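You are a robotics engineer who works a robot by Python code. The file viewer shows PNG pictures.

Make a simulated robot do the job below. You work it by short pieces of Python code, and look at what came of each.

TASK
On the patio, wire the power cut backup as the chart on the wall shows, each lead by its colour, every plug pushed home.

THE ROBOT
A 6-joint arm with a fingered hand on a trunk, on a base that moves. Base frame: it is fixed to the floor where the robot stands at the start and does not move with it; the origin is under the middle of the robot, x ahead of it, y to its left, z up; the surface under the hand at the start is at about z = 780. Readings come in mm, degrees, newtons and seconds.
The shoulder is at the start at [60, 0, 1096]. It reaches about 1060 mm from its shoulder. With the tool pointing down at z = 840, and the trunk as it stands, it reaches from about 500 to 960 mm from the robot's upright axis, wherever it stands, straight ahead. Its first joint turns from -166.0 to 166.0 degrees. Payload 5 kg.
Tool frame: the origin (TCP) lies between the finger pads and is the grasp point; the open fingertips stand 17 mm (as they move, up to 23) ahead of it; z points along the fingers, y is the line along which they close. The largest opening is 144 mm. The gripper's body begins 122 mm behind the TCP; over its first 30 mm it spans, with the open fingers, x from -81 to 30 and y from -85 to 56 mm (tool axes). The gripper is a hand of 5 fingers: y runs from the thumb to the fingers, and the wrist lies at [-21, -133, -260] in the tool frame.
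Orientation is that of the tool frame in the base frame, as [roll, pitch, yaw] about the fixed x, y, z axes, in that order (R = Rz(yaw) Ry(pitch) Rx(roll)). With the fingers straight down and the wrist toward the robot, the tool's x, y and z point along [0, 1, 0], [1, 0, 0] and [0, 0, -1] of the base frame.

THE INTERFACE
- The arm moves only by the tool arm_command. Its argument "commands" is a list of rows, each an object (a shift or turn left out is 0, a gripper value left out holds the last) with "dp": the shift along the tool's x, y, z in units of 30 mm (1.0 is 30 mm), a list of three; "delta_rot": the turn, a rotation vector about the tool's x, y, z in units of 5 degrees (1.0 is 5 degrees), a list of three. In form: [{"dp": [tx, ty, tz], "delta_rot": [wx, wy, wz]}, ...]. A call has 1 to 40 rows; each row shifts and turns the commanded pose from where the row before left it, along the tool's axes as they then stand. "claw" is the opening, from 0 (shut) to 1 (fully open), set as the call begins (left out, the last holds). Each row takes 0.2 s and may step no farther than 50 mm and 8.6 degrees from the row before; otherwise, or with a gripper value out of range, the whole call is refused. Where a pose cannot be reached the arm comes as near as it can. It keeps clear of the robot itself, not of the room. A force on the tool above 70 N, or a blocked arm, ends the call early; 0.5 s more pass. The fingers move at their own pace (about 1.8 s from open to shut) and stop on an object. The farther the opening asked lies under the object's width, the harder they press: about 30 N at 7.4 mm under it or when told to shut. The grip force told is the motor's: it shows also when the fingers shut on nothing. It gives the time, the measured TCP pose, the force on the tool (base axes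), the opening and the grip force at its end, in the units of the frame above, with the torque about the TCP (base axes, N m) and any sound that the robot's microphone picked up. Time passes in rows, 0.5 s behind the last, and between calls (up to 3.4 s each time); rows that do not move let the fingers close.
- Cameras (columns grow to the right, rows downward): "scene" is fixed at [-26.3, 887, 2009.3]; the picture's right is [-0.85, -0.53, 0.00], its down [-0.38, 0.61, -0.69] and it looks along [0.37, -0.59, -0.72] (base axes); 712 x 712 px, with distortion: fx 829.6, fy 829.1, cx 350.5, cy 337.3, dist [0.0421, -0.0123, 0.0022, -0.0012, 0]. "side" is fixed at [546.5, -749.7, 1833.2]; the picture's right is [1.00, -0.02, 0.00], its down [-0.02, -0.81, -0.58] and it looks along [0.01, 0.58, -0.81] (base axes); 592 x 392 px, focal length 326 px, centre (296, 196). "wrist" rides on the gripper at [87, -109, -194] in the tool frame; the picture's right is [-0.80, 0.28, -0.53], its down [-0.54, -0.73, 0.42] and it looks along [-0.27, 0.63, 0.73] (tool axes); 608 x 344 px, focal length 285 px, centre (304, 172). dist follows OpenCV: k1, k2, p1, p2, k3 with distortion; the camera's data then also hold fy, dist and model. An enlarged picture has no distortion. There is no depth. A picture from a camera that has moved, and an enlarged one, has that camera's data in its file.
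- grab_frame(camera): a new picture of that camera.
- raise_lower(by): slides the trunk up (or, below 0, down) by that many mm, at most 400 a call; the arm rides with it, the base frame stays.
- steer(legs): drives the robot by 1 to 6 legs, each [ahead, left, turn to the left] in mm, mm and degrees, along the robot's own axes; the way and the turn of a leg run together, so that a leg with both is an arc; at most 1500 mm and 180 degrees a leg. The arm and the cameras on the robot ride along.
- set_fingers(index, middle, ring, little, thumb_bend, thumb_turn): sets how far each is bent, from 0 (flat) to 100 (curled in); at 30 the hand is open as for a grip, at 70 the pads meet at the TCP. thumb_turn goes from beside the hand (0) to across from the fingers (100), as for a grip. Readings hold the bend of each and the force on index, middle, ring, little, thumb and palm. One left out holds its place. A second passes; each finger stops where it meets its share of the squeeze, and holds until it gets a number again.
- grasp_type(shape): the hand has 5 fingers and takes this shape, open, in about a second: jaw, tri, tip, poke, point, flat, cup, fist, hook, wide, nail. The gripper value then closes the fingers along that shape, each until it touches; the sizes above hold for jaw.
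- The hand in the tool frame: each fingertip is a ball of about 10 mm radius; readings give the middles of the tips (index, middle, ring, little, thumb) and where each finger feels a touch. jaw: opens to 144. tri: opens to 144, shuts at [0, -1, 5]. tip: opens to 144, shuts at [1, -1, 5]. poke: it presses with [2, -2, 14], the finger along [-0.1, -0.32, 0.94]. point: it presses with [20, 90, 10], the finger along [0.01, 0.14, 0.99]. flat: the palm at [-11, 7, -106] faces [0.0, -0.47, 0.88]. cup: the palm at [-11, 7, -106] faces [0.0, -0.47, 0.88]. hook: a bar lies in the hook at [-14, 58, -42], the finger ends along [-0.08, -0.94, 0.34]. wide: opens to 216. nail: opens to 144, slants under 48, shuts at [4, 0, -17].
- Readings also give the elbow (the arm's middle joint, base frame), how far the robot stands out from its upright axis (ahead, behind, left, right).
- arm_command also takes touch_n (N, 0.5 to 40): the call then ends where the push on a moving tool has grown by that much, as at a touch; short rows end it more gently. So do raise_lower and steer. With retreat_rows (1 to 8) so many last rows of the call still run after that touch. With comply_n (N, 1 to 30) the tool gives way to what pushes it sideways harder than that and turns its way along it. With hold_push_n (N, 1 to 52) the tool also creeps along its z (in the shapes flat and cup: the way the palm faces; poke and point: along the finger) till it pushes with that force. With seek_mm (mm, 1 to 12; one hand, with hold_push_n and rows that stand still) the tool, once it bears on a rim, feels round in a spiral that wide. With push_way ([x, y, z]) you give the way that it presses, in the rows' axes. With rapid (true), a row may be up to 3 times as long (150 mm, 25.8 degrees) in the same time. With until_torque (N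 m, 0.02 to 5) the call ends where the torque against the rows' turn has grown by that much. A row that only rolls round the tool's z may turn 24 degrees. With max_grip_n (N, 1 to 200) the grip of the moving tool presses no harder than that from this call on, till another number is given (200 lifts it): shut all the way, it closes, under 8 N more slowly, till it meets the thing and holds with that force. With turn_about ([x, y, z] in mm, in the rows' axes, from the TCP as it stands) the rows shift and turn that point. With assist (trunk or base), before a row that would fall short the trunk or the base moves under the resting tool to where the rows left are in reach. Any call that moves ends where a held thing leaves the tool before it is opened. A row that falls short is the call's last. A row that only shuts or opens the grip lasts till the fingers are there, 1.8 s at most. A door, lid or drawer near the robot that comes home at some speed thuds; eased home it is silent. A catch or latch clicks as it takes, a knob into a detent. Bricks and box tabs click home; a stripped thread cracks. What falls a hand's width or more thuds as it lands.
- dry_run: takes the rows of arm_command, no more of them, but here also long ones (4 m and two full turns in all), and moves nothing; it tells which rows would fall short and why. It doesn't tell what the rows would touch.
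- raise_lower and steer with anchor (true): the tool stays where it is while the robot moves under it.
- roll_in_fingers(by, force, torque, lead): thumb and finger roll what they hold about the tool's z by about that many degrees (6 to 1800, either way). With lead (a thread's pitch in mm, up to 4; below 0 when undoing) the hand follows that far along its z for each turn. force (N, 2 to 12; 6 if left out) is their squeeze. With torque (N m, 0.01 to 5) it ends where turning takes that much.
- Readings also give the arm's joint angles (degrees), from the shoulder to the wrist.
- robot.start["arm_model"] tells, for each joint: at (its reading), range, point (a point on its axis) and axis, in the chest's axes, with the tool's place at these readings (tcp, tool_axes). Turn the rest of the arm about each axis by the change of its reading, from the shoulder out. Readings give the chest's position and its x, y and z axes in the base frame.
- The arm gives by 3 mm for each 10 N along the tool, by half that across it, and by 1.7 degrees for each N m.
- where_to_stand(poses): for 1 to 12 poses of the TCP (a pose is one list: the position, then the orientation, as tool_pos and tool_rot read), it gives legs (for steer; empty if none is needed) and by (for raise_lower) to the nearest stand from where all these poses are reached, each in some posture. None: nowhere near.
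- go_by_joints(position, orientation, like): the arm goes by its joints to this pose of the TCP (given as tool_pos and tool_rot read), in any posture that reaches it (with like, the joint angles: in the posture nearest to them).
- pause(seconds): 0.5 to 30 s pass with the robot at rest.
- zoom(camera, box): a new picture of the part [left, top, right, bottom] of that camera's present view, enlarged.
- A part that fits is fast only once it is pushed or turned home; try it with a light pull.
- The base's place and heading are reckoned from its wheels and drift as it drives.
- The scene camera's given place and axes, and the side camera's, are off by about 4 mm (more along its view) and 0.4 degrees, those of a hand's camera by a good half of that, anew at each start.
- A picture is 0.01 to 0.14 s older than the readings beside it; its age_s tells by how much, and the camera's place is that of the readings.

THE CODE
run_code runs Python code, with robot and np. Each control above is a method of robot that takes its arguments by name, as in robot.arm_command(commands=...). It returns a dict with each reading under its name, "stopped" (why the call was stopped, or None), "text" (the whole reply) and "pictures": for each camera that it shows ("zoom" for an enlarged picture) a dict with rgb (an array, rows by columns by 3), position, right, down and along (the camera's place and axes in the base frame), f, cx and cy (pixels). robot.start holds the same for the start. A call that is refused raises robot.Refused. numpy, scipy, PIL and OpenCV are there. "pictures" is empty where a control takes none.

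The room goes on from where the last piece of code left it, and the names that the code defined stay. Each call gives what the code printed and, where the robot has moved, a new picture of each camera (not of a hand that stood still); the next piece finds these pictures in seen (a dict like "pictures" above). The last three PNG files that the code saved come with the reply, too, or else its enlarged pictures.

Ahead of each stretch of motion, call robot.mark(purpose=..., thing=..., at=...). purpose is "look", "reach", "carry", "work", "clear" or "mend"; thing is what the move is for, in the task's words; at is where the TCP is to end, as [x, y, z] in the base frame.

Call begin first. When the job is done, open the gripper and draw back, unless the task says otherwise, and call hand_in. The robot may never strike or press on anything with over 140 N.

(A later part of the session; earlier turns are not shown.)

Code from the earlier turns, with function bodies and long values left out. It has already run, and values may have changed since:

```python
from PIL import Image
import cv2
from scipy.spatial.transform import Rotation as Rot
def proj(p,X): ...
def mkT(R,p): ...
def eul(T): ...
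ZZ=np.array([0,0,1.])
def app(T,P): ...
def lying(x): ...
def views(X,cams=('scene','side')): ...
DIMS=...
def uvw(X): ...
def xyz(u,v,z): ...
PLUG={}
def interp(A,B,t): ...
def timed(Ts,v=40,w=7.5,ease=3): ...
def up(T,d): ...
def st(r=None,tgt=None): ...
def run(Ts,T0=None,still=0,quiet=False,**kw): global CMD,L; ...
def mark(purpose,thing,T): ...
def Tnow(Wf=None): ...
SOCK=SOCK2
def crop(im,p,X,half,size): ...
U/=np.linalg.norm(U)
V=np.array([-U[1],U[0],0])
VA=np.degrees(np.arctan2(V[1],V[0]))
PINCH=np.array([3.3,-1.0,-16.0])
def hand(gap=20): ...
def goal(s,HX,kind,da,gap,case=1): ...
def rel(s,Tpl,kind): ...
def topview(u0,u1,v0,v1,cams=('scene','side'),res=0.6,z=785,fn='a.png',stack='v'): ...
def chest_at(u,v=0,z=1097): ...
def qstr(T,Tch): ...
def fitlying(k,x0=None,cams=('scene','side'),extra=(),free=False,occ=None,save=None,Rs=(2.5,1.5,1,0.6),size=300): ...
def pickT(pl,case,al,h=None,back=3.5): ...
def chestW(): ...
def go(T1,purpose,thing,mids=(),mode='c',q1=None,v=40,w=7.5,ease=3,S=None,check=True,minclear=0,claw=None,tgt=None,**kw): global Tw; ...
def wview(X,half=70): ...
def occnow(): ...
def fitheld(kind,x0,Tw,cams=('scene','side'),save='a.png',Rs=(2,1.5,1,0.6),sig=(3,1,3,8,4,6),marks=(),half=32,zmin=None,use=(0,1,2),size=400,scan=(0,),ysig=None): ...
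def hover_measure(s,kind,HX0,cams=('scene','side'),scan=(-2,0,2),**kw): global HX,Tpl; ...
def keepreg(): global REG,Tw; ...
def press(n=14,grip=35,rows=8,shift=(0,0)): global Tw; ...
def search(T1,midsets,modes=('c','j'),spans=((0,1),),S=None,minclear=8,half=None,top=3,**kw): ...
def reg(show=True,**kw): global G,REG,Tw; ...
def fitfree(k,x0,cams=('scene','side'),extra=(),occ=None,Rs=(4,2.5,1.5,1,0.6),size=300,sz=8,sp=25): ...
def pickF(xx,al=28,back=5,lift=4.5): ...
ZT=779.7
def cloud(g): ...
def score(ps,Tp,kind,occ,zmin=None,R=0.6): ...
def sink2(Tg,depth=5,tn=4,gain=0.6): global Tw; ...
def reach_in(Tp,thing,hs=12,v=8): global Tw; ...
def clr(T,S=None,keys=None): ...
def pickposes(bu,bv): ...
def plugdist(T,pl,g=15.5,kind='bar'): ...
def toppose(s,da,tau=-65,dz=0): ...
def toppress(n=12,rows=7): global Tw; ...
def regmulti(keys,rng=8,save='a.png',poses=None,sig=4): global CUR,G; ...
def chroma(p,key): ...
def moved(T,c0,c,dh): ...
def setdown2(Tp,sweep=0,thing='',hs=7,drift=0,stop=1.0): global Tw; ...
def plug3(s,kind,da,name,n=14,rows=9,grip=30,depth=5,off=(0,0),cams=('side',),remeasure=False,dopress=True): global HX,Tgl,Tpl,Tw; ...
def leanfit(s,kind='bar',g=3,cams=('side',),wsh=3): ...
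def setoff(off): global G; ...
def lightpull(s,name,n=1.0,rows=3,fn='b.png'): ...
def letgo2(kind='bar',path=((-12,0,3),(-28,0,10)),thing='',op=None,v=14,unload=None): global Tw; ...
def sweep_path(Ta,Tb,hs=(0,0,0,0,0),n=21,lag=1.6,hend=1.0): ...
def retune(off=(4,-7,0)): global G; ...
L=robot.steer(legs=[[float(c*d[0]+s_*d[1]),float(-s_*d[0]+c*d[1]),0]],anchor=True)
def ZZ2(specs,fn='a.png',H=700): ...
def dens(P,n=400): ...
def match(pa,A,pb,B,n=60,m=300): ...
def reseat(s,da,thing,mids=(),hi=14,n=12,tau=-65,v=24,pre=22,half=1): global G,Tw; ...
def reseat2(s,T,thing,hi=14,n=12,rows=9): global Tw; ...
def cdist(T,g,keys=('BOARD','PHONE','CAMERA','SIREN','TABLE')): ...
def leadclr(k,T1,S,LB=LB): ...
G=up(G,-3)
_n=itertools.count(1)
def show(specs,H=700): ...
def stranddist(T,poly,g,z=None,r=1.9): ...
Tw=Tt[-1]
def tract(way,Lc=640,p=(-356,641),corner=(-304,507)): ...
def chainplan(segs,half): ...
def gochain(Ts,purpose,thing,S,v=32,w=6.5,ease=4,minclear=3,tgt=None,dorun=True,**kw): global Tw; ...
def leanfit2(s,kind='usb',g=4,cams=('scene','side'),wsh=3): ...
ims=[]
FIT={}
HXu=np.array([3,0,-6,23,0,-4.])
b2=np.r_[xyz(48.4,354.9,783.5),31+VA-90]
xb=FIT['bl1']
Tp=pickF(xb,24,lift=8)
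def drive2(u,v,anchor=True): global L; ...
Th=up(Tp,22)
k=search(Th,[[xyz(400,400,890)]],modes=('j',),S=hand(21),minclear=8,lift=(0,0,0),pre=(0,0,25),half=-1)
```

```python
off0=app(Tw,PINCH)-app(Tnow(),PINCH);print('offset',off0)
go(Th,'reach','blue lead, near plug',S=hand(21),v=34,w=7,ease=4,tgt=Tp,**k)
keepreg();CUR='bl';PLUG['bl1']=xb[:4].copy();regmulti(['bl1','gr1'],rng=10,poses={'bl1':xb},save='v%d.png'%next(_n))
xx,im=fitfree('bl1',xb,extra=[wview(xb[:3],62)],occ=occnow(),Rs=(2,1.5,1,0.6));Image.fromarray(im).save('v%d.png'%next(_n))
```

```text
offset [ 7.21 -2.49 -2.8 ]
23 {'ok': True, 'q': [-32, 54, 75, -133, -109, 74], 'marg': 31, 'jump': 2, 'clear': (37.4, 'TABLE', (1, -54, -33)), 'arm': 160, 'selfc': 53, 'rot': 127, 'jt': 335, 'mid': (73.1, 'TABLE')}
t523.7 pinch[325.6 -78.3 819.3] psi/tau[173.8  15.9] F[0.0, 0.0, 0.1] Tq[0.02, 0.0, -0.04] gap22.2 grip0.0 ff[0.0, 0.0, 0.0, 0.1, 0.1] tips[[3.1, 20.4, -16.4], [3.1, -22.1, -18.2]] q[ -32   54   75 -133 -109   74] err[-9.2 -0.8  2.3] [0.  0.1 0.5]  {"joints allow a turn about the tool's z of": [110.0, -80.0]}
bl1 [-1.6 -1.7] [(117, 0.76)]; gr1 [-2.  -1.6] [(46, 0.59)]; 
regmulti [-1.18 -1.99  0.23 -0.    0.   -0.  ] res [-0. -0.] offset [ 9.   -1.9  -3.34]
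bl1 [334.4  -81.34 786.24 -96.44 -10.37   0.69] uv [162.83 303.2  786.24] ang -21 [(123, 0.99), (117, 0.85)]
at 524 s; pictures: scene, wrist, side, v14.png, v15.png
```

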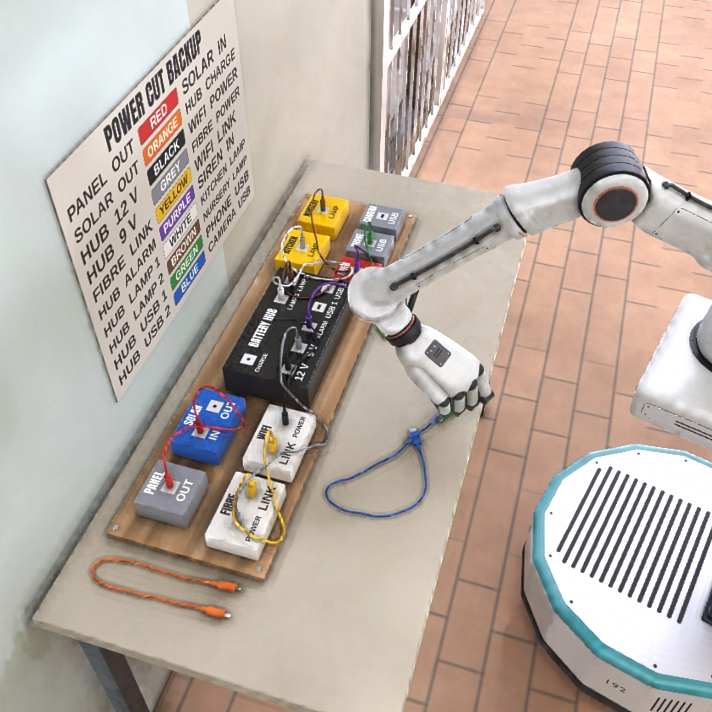

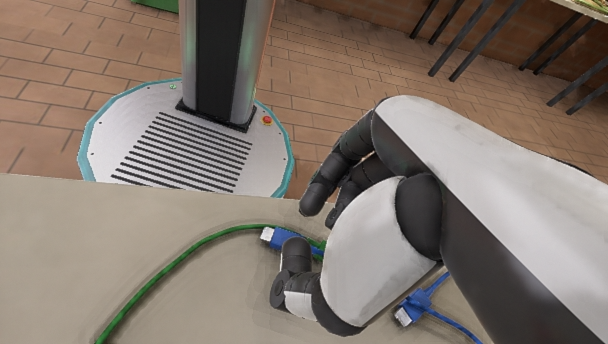

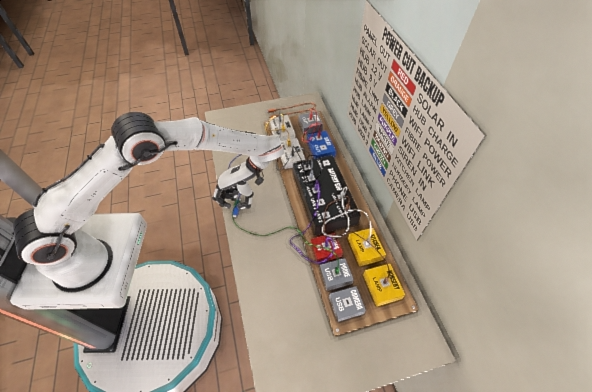

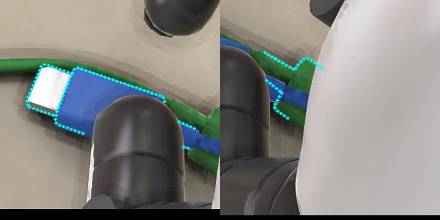

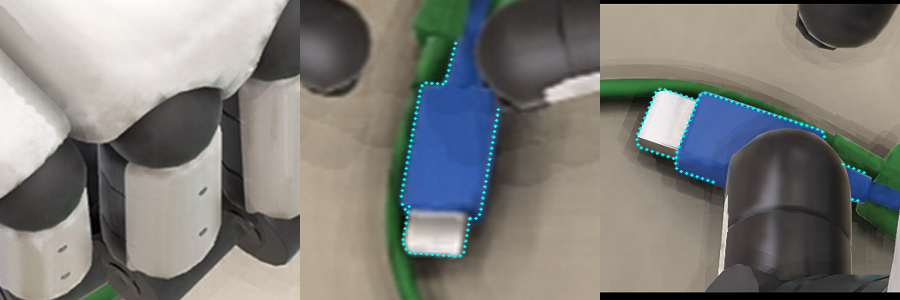

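```python
xb=xx.copy();x2,im=fitlying('bl2',b2,occ=occnow());PLUG['bl2']=x2[:4]
regmulti(['bl1','bl2'],rng=6,poses={'bl1':xb},save='v%d.png'%next(_n))
ps=views(app(Tw,PINCH),('scene','side'));ims=[]
for p in ps:
    im=np.asarray(p['rgb']).astype(np.uint8).copy();X0=app(Tw,PINCH)
    for c,r in ((L['fingertips'][0],9.3),(L['fingertips'][4],10.5)):
        X=app(Tw,np.array(c,float));d=X-p['position'];d/=np.linalg.norm(d);e1=np.cross(d,ZZ);e1/=np.linalg.norm(e1);e2=np.cross(d,e1)
        for t in np.linspace(0,2*np.pi,40): q=proj(p,X+r*(np.cos(t)*e1+np.sin(t)*e2));cv2.circle(im,(int(round(q[0])),int(round(q[1]))),0,(0,255,255),-1)
    ims.append(crop(im,p,X0,45,600))
Image.fromarray(np.hstack(ims)).save('v%d.png'%next(_n))
```

```text
bl2 [356.    41.65 782.83 -44.96   0.23   0.  ] uv [ 49.22 355.03 782.83] ang 30 [(143, 0.78)]
bl1 [-0.  0.] [(118, 0.88)]; 
regmulti [ 0.01 -0.01 -0.   -0.   -0.    0.  ] res [-0.  0.] offset [ 9.   -1.9  -3.35]
at 524 s; pictures: v16.png, v17.png
```

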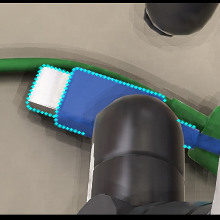

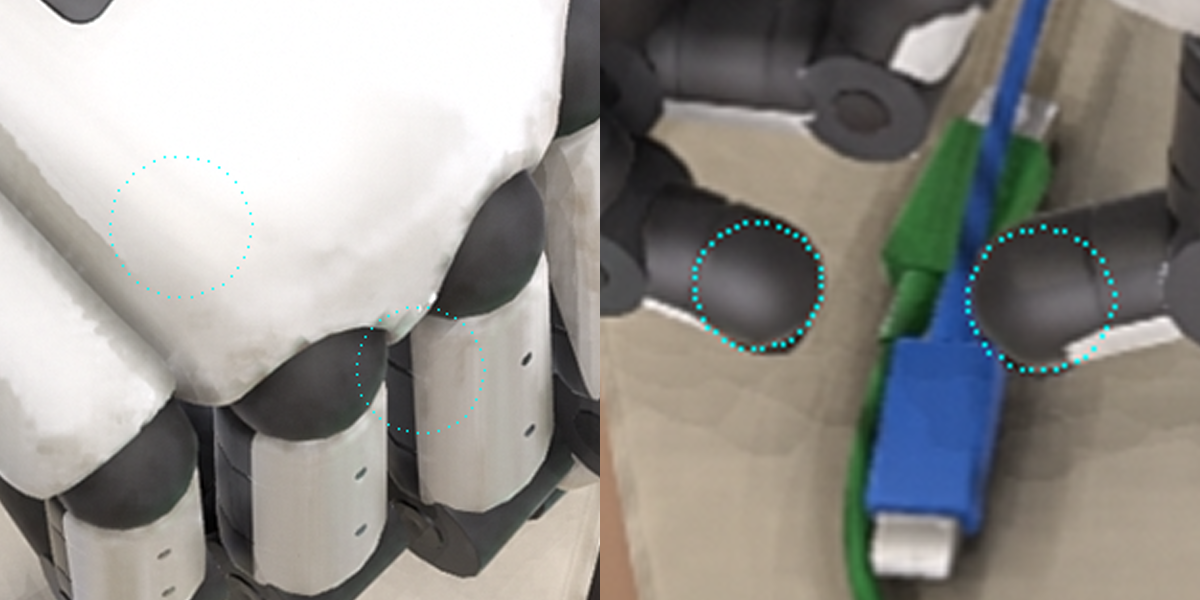

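```python
Tp=pickF(xb,24,back=4.5,lift=8);print(uvw(app(Tp,PINCH)),app(Tp,cloud(21))[:,2].min()-ZT,plugdist(Tp,PLUG['gr1'],21,'usb'))
reach_in(Tp,'blue lead, near plug',v=6)
x0=(np.linalg.inv(Tw)@lying(xb))[:3,3];print('expected in hand',x0)
HX,Tpl=fitheld('usb',[x0[0],x0[1],x0[2],24,0,0],Tw,scan=(-2,0,2),cams=('side',),sig=(3,3,3,5,8,6),size=520,half=26)
print(uvw(Tpl[:3,3]),'nails above table',app(Tw,cloud(21))[:,2].min()-ZT)
```

```text
[160.04 304.27 794.92] 4.307267773302783 7.5
at [1.34 1.33 1.49] [0.1, 0.1, -0.1] None
expected in hand [ 3.05  0.77 -5.61]
held [ 3.34 -0.58 -5.26 24.25  0.29 -2.03] back 4.5 [(140, 0.86), (135, 0.67)] [[-0.0, 0.0], [-0.6, -0.3]]
[163.65 304.32 785.98] nails above table 5.842147437000563
at 525 s; pictures: scene, wrist, side, a.png
```

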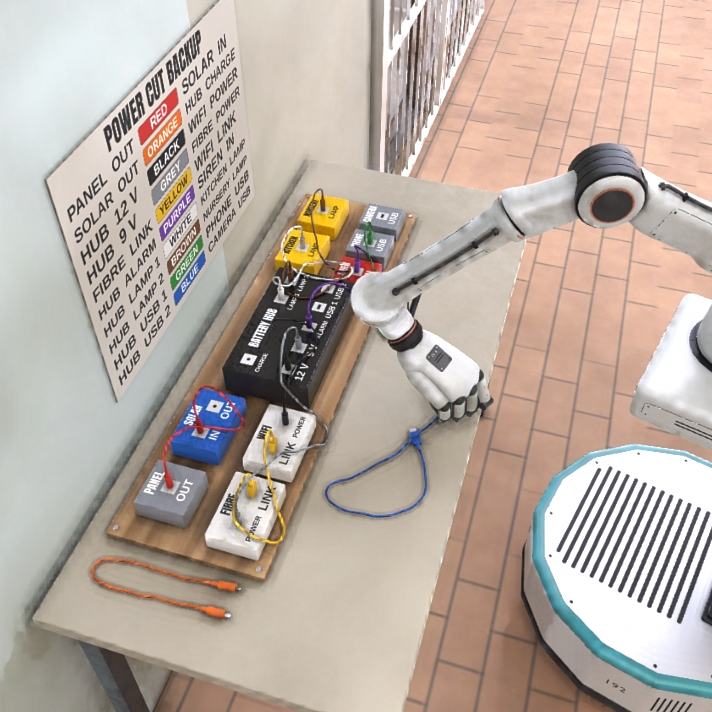

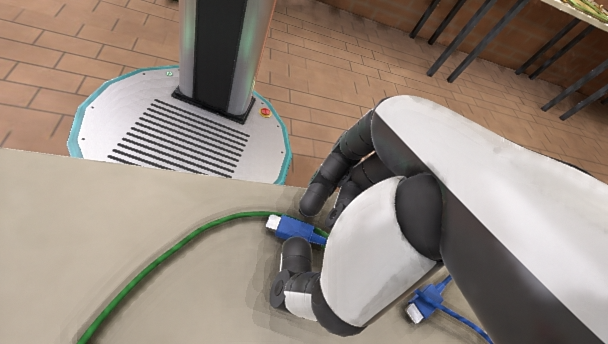

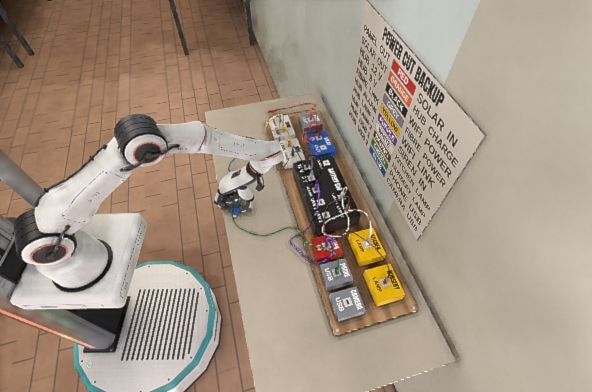

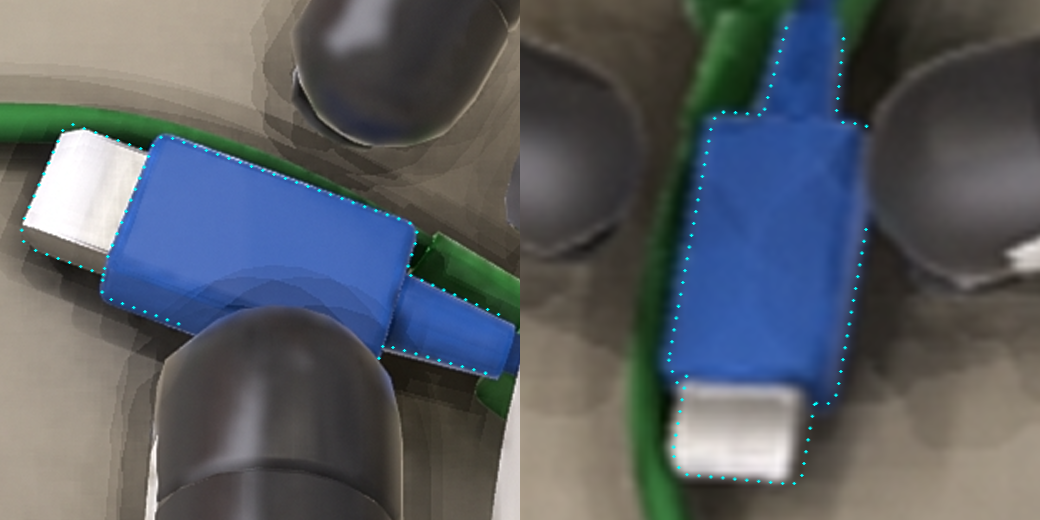

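```python
T1=up(Tw,-1.6);run([T1]*6,T0=Tw,claw=0,max_grip_n=18);keepreg()
HX,Tpl=fitheld('usb',[3.3,-0.8,-6.8,24,0,0],Tw,scan=(-2,0,2),cams=('side',),sig=(3,1.5,3,5,8,8),size=520,half=26)
print(uvw(Tpl[:3,3]),'nails above table',app(Tw,cloud(10))[:,2].min()-ZT)
```

```text
t526.8 pinch[327.  -77.5 797.3] psi/tau[174.2  13.7] F[0.6, -0.5, 1.0] Tq[-0.05, 0.02, -0.02] gap7.7 grip8.1 ff[7.9, 0.0, 0.0, 0.1, 8.2] tips[[4.3, 13.3, -15.4], [2.6, -18.0, -17.9]] q[ -31   55   76 -135 -104   70] err[-9.4  1.8  2.5] [-0.1  0.1  0.5]  {'mean force': [0.26, 0.25, 0.53], 'touch': [[-0.4, 6.5, -7.0], None, None, None, [-2.2, -10.1, -7.0]], "joints allow a turn about the tool's z of": [120.0, -70.0]}
held [ 3.75 -2.99 -7.35 20.36 -3.14 -5.8 ] back 3.5 [(124, 0.92), (103, 0.83)] [[-0.0, 0.0], [-0.3, -0.3]]
[164.84 305.42 785.34] nails above table 3.0180794892791027
at 527 s; pictures: scene, wrist, side, a.png
```

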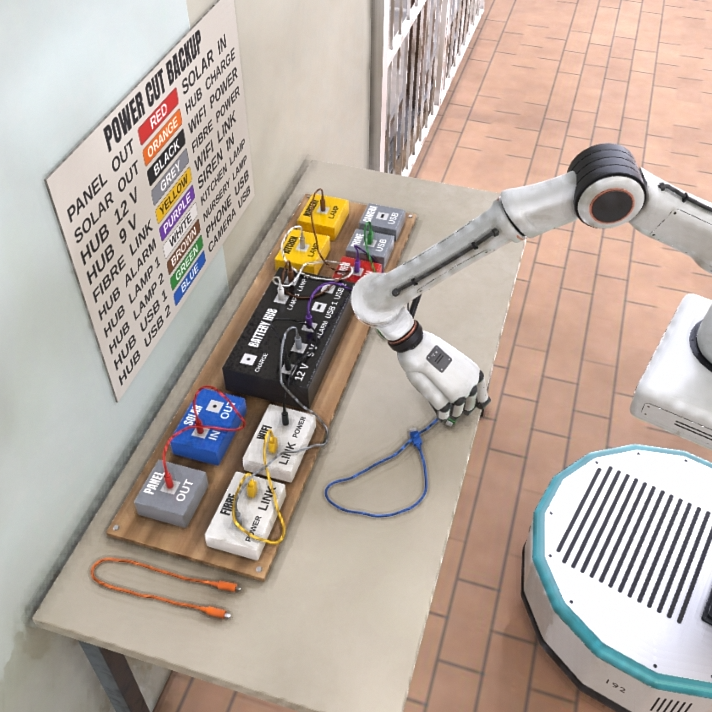

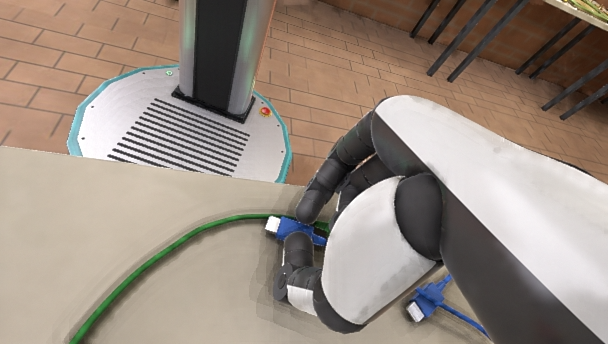

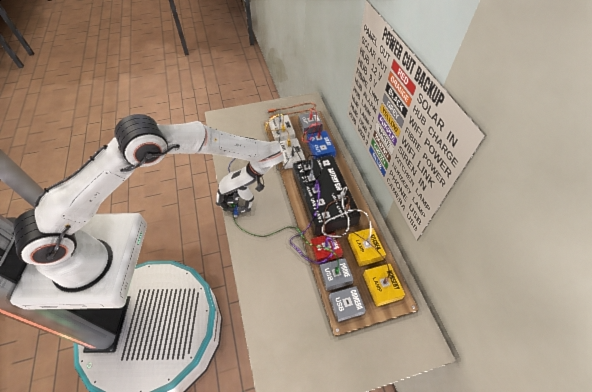

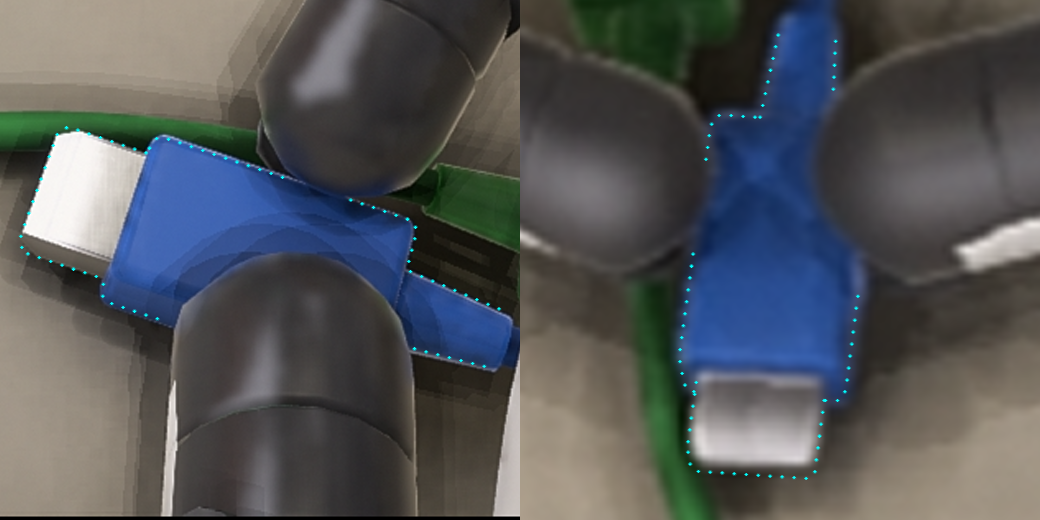

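```python
s='CAMERA';HXp=np.array([3.2,-2,-6,21,-3,-5.8]);Tg=goal(s,HXp,'usb',0,19);print(clr(goal(s,HXp,'usb',0,-9),hand(8)),qstr(Tg,chestW()))
k=search(up(Tg,3),[[xyz(160,335,895),xyz(250,410,985),xyz(440,470,1005),xyz(590,530,950)]],modes=('j',),S=hand(8),minclear=0,lift=(0,0,30),pre=(0,0,20),half=-1)
if k: go(up(Tg,3),'carry','blue plug to CAMERA USB',S=hand(8),minclear=0,v=30,w=6.5,ease=4,**k)
keepreg();reg(rng=12);CUR='bl';e=hover_measure(s,'usb',HXp,sig=(3,1.5,3,8,8,12))
```

```text
[(5.7, 'CAMERA'), (11.5, 'PHONE'), (18.3, 'TABLE'), (31.3, 'plug PHONE')] [24, 61, 74, 68, 80, 131] / [24, 61, 74, -66, -80, -4] self127 arm142
561 mids 0 j  {'ok': True, 'q': [24, 60, 74, -66, -80, -4], 'marg': 29, 'jump': 2, 'clear': (14.4, 'TABLE', (1, -48, -33)), 'arm': 146, 'selfc': 59, 'rot': 113, 'jt': 319, 'mid': (57.3, 'relief PHONE')}
161,304,793 ψ173 τ13 e0 | 159,318,865 ψ171 τ6 e-1 | 186,366,942 ψ160 τ-10 e-3 | 277,422,990 ψ144 τ-29 e-2 | 390,455,1003 ψ127 τ-44 e0 | 515,493,991 ψ110 τ-58 e1 | 592,534,945 ψ101 τ-65 e2 | 608,570,874 ψ98 τ-69 e3
28 {'ok': True, 'q': [24, 60, 74, -66, -80, -4], 'marg': 29, 'jump': 1, 'clear': (14.4, 'TABLE', (1, -48, -33)), 'arm': 146, 'selfc': 59, 'rot': 113, 'jt': 319, 'mid': (54.8, 'relief PHONE')}
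t533.4 pinch[ 701.1 -439.3  876.4] psi/tau[ 99.2 -68.9] F[0.3, 0.2, -0.6] Tq[-0.02, -0.01, 0.0] gap6.7 grip7.8 ff[8.2, 0.0, 0.0, 0.0, 8.5] tips[[4.3, 13.3, -15.4], [2.7, -17.3, -17.1]] q[ 24  60  74 -66 -80  -4] err[-4.3  6.   2.3] [0.2 0.2 0.4]  {'touch': [[-1.6, 7.3, -7.1], None, None, None, [-3.0, -8.7, -6.1]], "joints allow a turn about the tool's z of": [230.0, -100.0]}
pnp [-0.77  1.34 -0.65 -0.02  0.09 -0.06] sd [0.58 0.38 0.1 ] SIREN:0.8 PHONE:0.8 CAMERA:1.0 
pnp [-0.24 -0.11  0.03 -0.01  0.02 -0.04] sd [0.57 0.38 0.1 ] SIREN:0.8 PHONE:0.8 CAMERA:1.0 
held [  2.6   -0.71  -3.12  19.21  -1.68 -11.31] back 3.6 [(108, 0.8), (45, 0.27), (53, 0.77)] [[0.0, -0.0], [0.0, 0.0], [0.2, -0.1]]
tip-socket (u,v,z) [-2.54  1.77 20.52] lean(u,v) deg [-1.8 -1.9] yaw 5.4
at 533 s; pictures: scene, wrist, side, a.png
```

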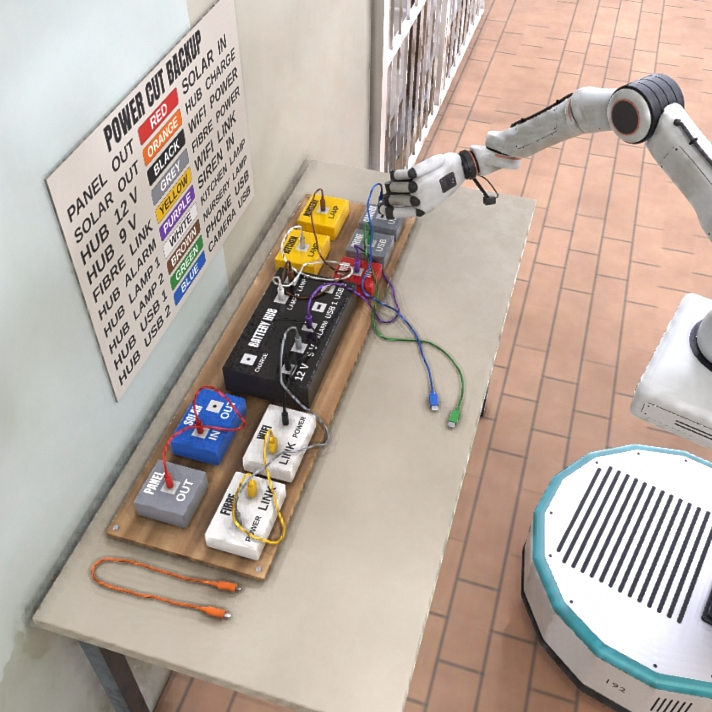

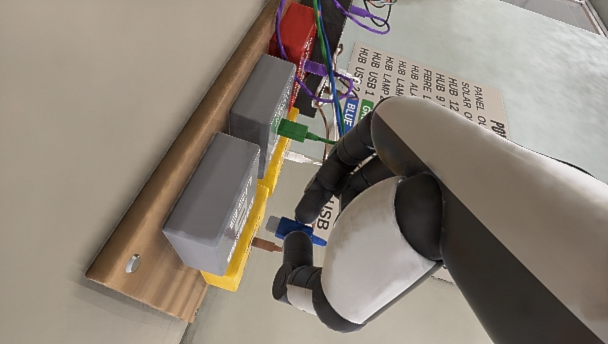

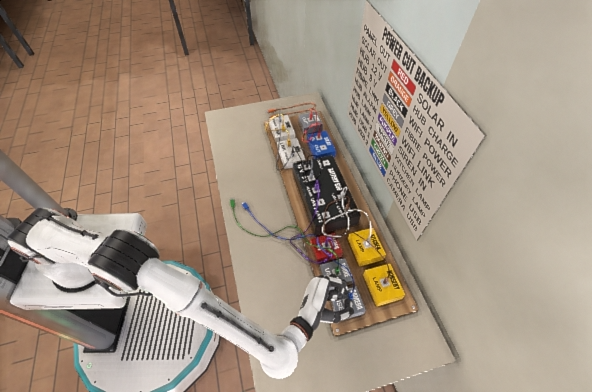

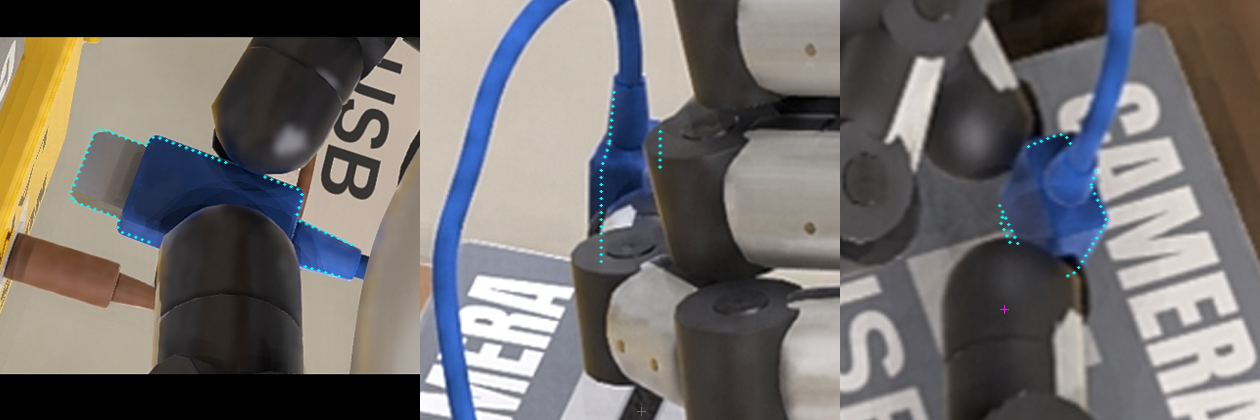

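```python
HX,Tpl=fitheld('usb',HX,Tw,cams=('side',),sig=(3,1.5,3,8,8,12),scan=(-1.5,0,1.5),save='v%d.png'%next(_n),size=520,half=28);rel(s,Tpl,'usb')
print(clr(goal(s,HX,'usb',0,-9),hand(8)))
topview(60,480,250,560,res=0.45,z=783,fn='v%d.png'%next(_n),stack='h')
```

```text
held [  2.46  -0.46  -2.66  19.67  -1.48 -11.53] back 3.7 [(108, 0.79), (60, 0.83)] [[0.0, -0.0], [0.1, -0.0]]
tip-socket (u,v,z) [-2.81  2.46 20.49] lean(u,v) deg [-1.9 -1.4] yaw 5.6
[(4.8, 'CAMERA'), (9.3, 'PHONE'), (16.6, 'TABLE'), (27.5, 'plug PHONE')]
at 533 s; pictures: v18.png, v19.png
```

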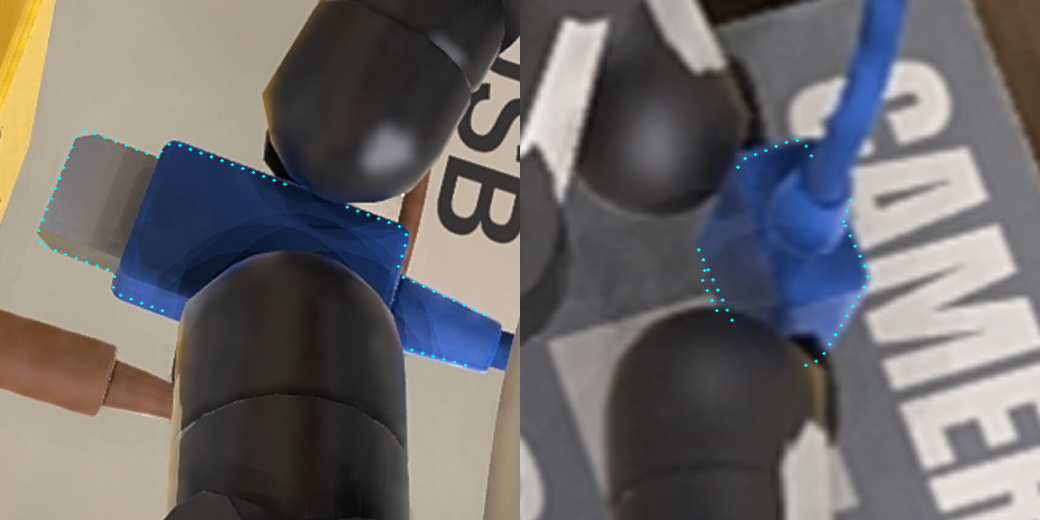

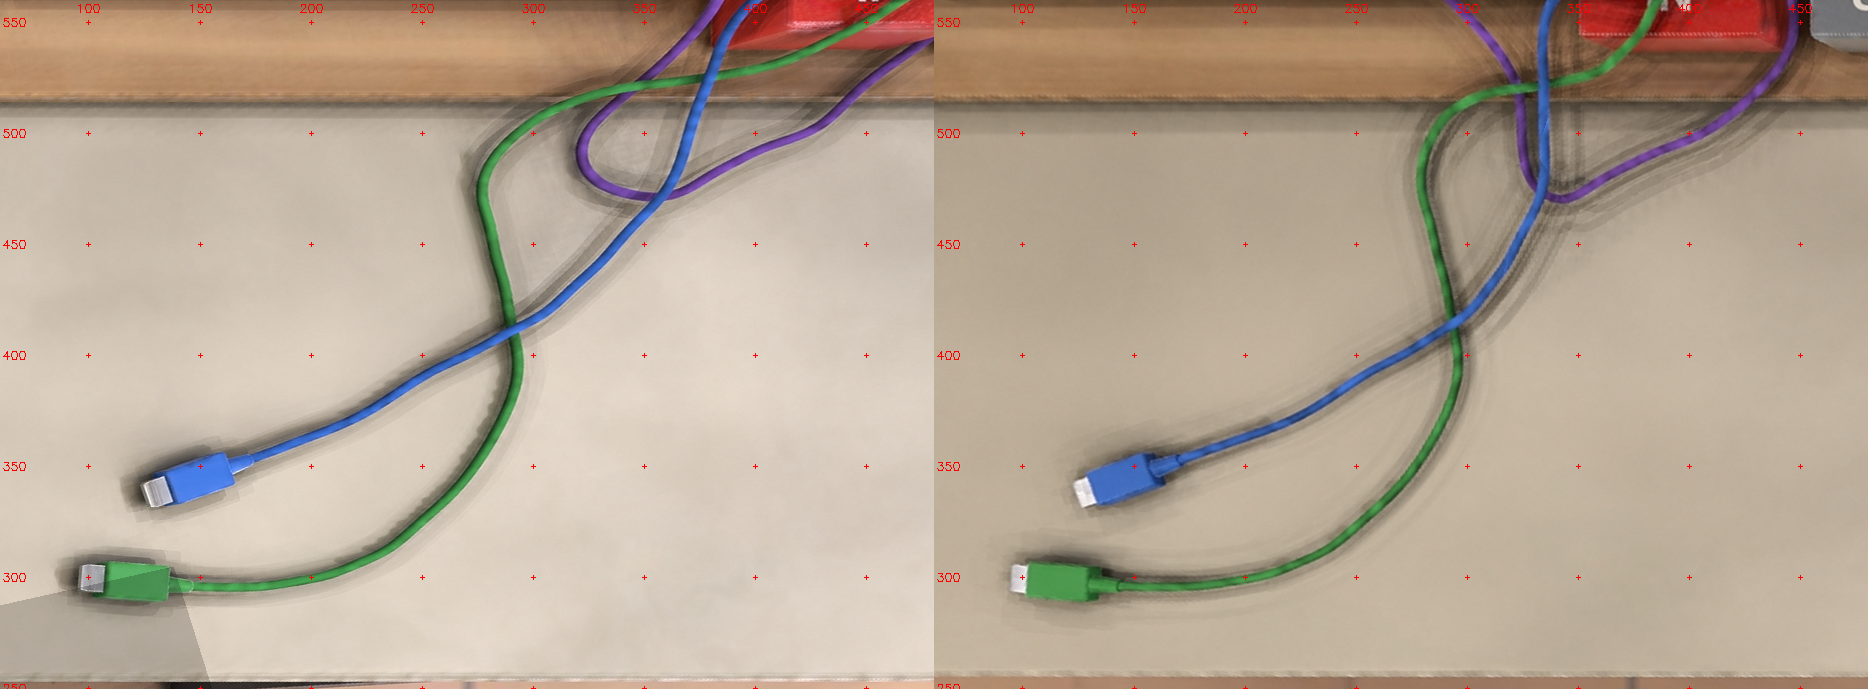

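```python
def usb_in(s,name,cams=('side',),off=(0,0)):
    global Tw,Tgl,HX,Tpl,G
    kind='usb';Tg=goal(s,HX,kind,0,0);mark('work','%s plug into %s'%name,up(Tg,-9))
    run(timed([interp(Tw,up(Tg,3.5),t) for t in np.linspace(0,1,6)],v=6,w=2.5,ease=1.5),T0=Tw,quiet=True)
    keepreg();G0=G.copy();r0=uvw(Tw[:3,3]-Tg[:3,3]);reg();r1=uvw(Tw[:3,3]-Tg[:3,3]);print('at 3.5: reading',r0,'camera',r1)
    if np.linalg.norm(r1-r0)>2.2: G=G0;keepreg();print('kept reading')
    HX,Tpl=fitheld(kind,HX,Tw,marks=[SOCK[s]],half=30,size=480,cams=cams,sig=(2,1,2,4,3,4),save='v%d.png'%next(_n));return rel(s,Tpl,kind)
def usb_sink(s,off=(0,0),cams=('side',)):
    global Tw,HX,Tpl,Tgl
    Tgl=up(Tw,-(app(Tpl,[0,0,DIMS['usb']['L']/2+DIMS['usb']['nL']])-SOCK[s])+off[0]*U+off[1]*V);d=sink2(Tgl,depth=5,gain=0.85)
    HX,Tpl=fitheld('usb',HX,Tw,marks=[SOCK[s]],half=30,size=480,cams=cams,sig=(2,1,2,4,3,4),zmin=SOCK[s][2]+0.5,save='v%d.png'%next(_n));rel(s,Tpl,'usb');return d
e=usb_in('CAMERA',('blue','CAMERA USB'));d=usb_sink('CAMERA')
```

```text
pnp: no plates in view
at 3.5: reading [-1.3  -0.5   3.02] camera [-1.3  -0.5   3.02]
held [  2.43  -0.39  -2.49  19.53  -1.71 -12.82] back 3.7 [(110, 0.82), (74, 0.88)] [[0.0, -0.0], [0.2, 0.1]]
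tip-socket (u,v,z) [-1.2  -0.36  2.99] lean(u,v) deg [ 0.3 -0.1] yaw 1.3
entered: tool vs rim pose [ 0.09  1.7  -3.02] F(u,v,z) [-1.36 -0.06  3.7 ]  
held [  2.17  -0.88  -3.94  17.54  -2.71 -13.49] back 2.6 [(86, 0.92), (63, 0.87)] [[0.0, -0.0], [0.1, -0.0]]
tip-socket (u,v,z) [ 0.62 -0.55 -2.27] lean(u,v) deg [ 1.  -2.4] yaw 2.1
at 536 s; pictures: scene, wrist, side, v20.png, v21.png
```

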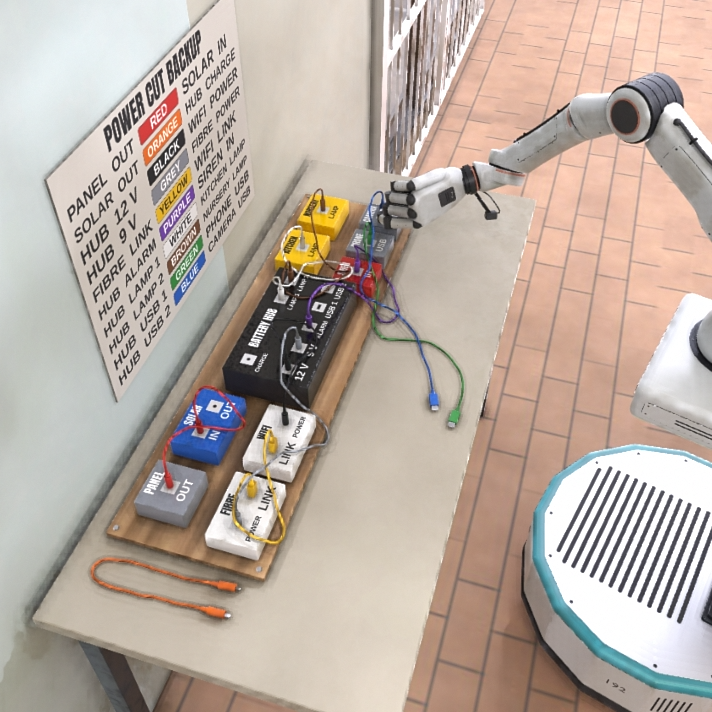

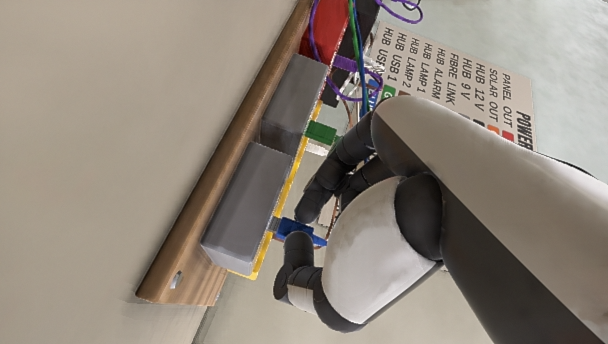

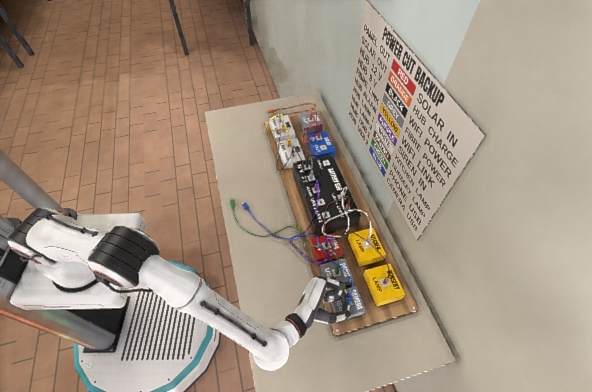

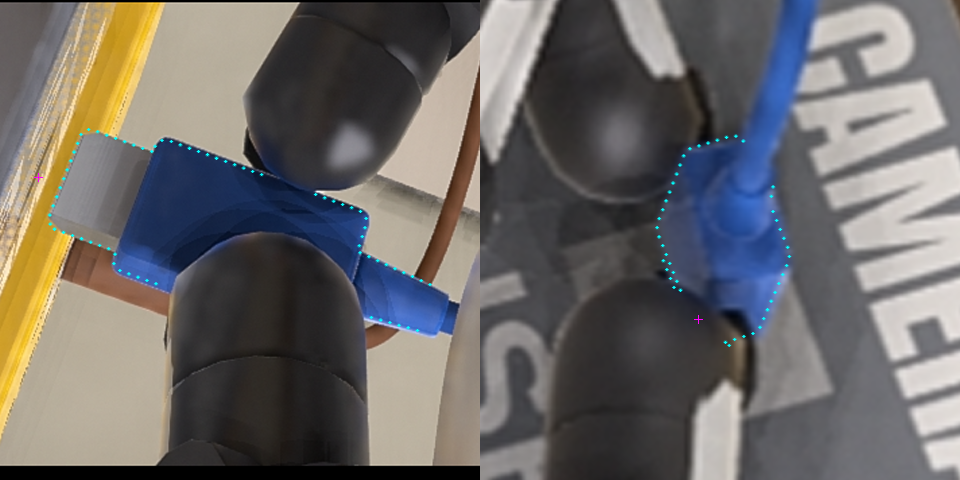

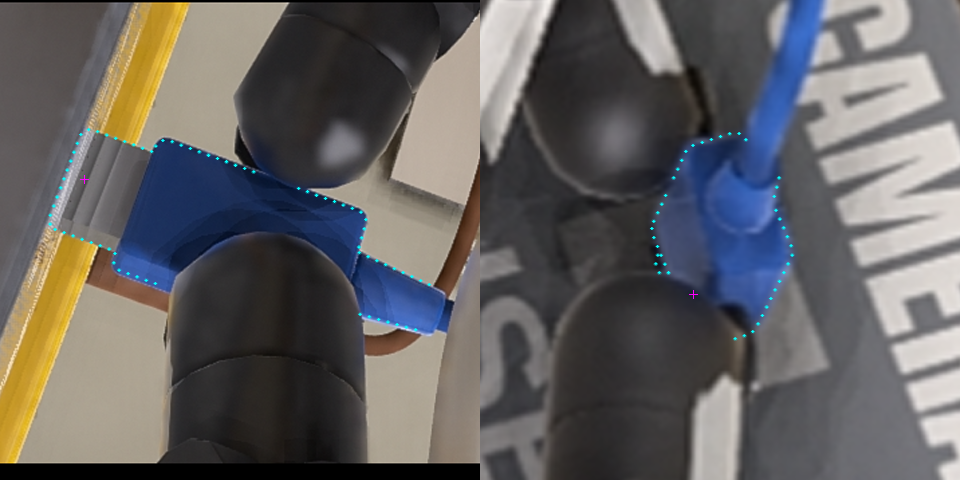

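```python
h=press(n=14,rows=11,grip=30,shift=(0,-2.5));print(uvw(L['force']),L['finger_gap']);xx,Tp_=leanfit2('CAMERA',g=0.5 if 'snap' in h else 4,cams=('side',))
```

```text
press: sank 3.9 F [-1.4, 5.0, 12.1] mean [-2.04, 4.18, 11.61] grip 30.3 [[-2.4, 7.9, -6.2], None, None, None, [-5.3, -8.7, -6.2]] heard:  
[-5.19 -0.1  12.1 ] 5.2
gap, top leans toward (u,v), yaw [ 5.36 -3.21 -2.01  4.14] [(89, 0.88), (64, 0.83)] [[1.2, -0.7], [-0.0, -0.0]]
at 539 s; pictures: scene, wrist, side, v22.png
```

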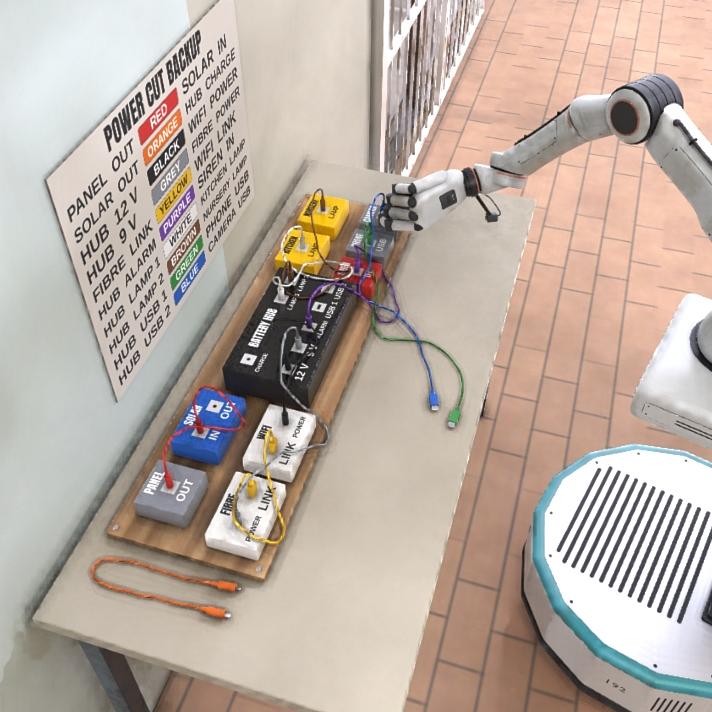

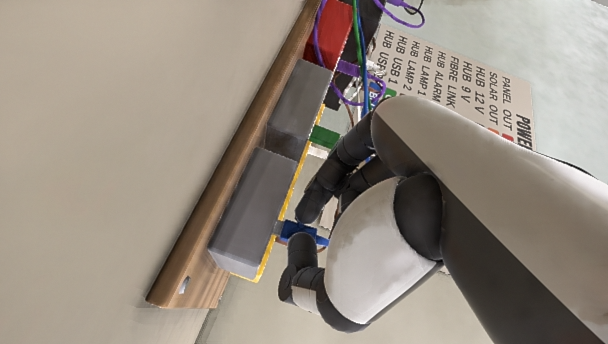

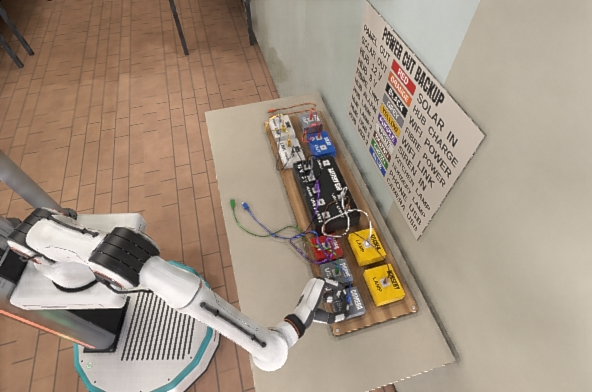

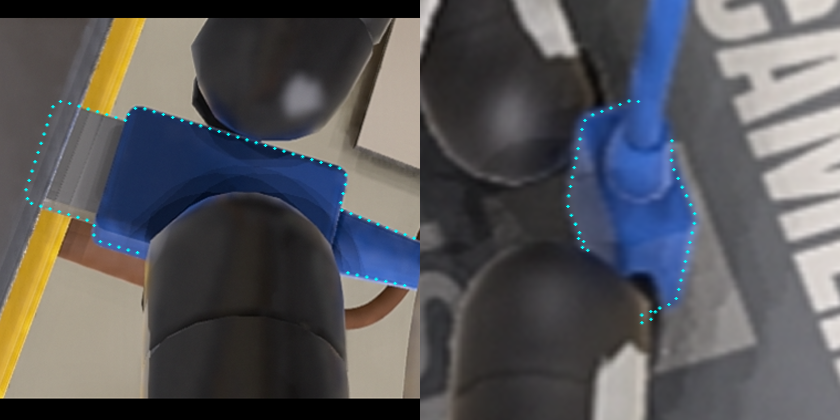

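```python
def square(s,xx,hc=16,gain=0.9,unload=2.0,shift=(0,0)):
    global Tw
    R=Rot.from_rotvec(-gain*np.radians(-xx[4]*U+xx[3]*V+xx[5]*ZZ)).as_matrix();c=SOCK[s]+hc*ZZ;T1=up(mkT(R,c-R@c)@Tw,unload*ZZ+shift[0]*U+shift[1]*V)
    run([interp(Tw,T1,0.5),T1,T1],T0=Tw,quiet=True);keepreg();print('squared: F',uvw(L['force']),L.get('heard',''))
x2=xx.copy();x2[4]=0;square('CAMERA',x2,hc=18,shift=(-0.4,0.3))
h=press(n=14,rows=10,grip=30);print(uvw(L['force']),L['finger_gap']);xx,Tp_=leanfit2('CAMERA',g=0.5 if 'snap' in h else 4,cams=('side',))
```

```text
squared: F [ 0.43 -1.14  7.6 ] 
press: sank 8.1 F [-3.1, 1.0, 12.1] mean [-1.05, 0.61, 9.36] grip 30.6 [[-0.8, 5.3, -6.7], None, None, None, [0.5, -9.3, -5.6]] heard: snap 
[-1.75 -2.75 12.1 ] 4.1
gap, top leans toward (u,v), yaw [ 0.47  3.   -0.21  3.42] [(66, 0.8), (74, 0.84)] [[1.0, -0.6], [-0.0, -0.0]]
at 542 s; pictures: scene, wrist, side, v23.png
```

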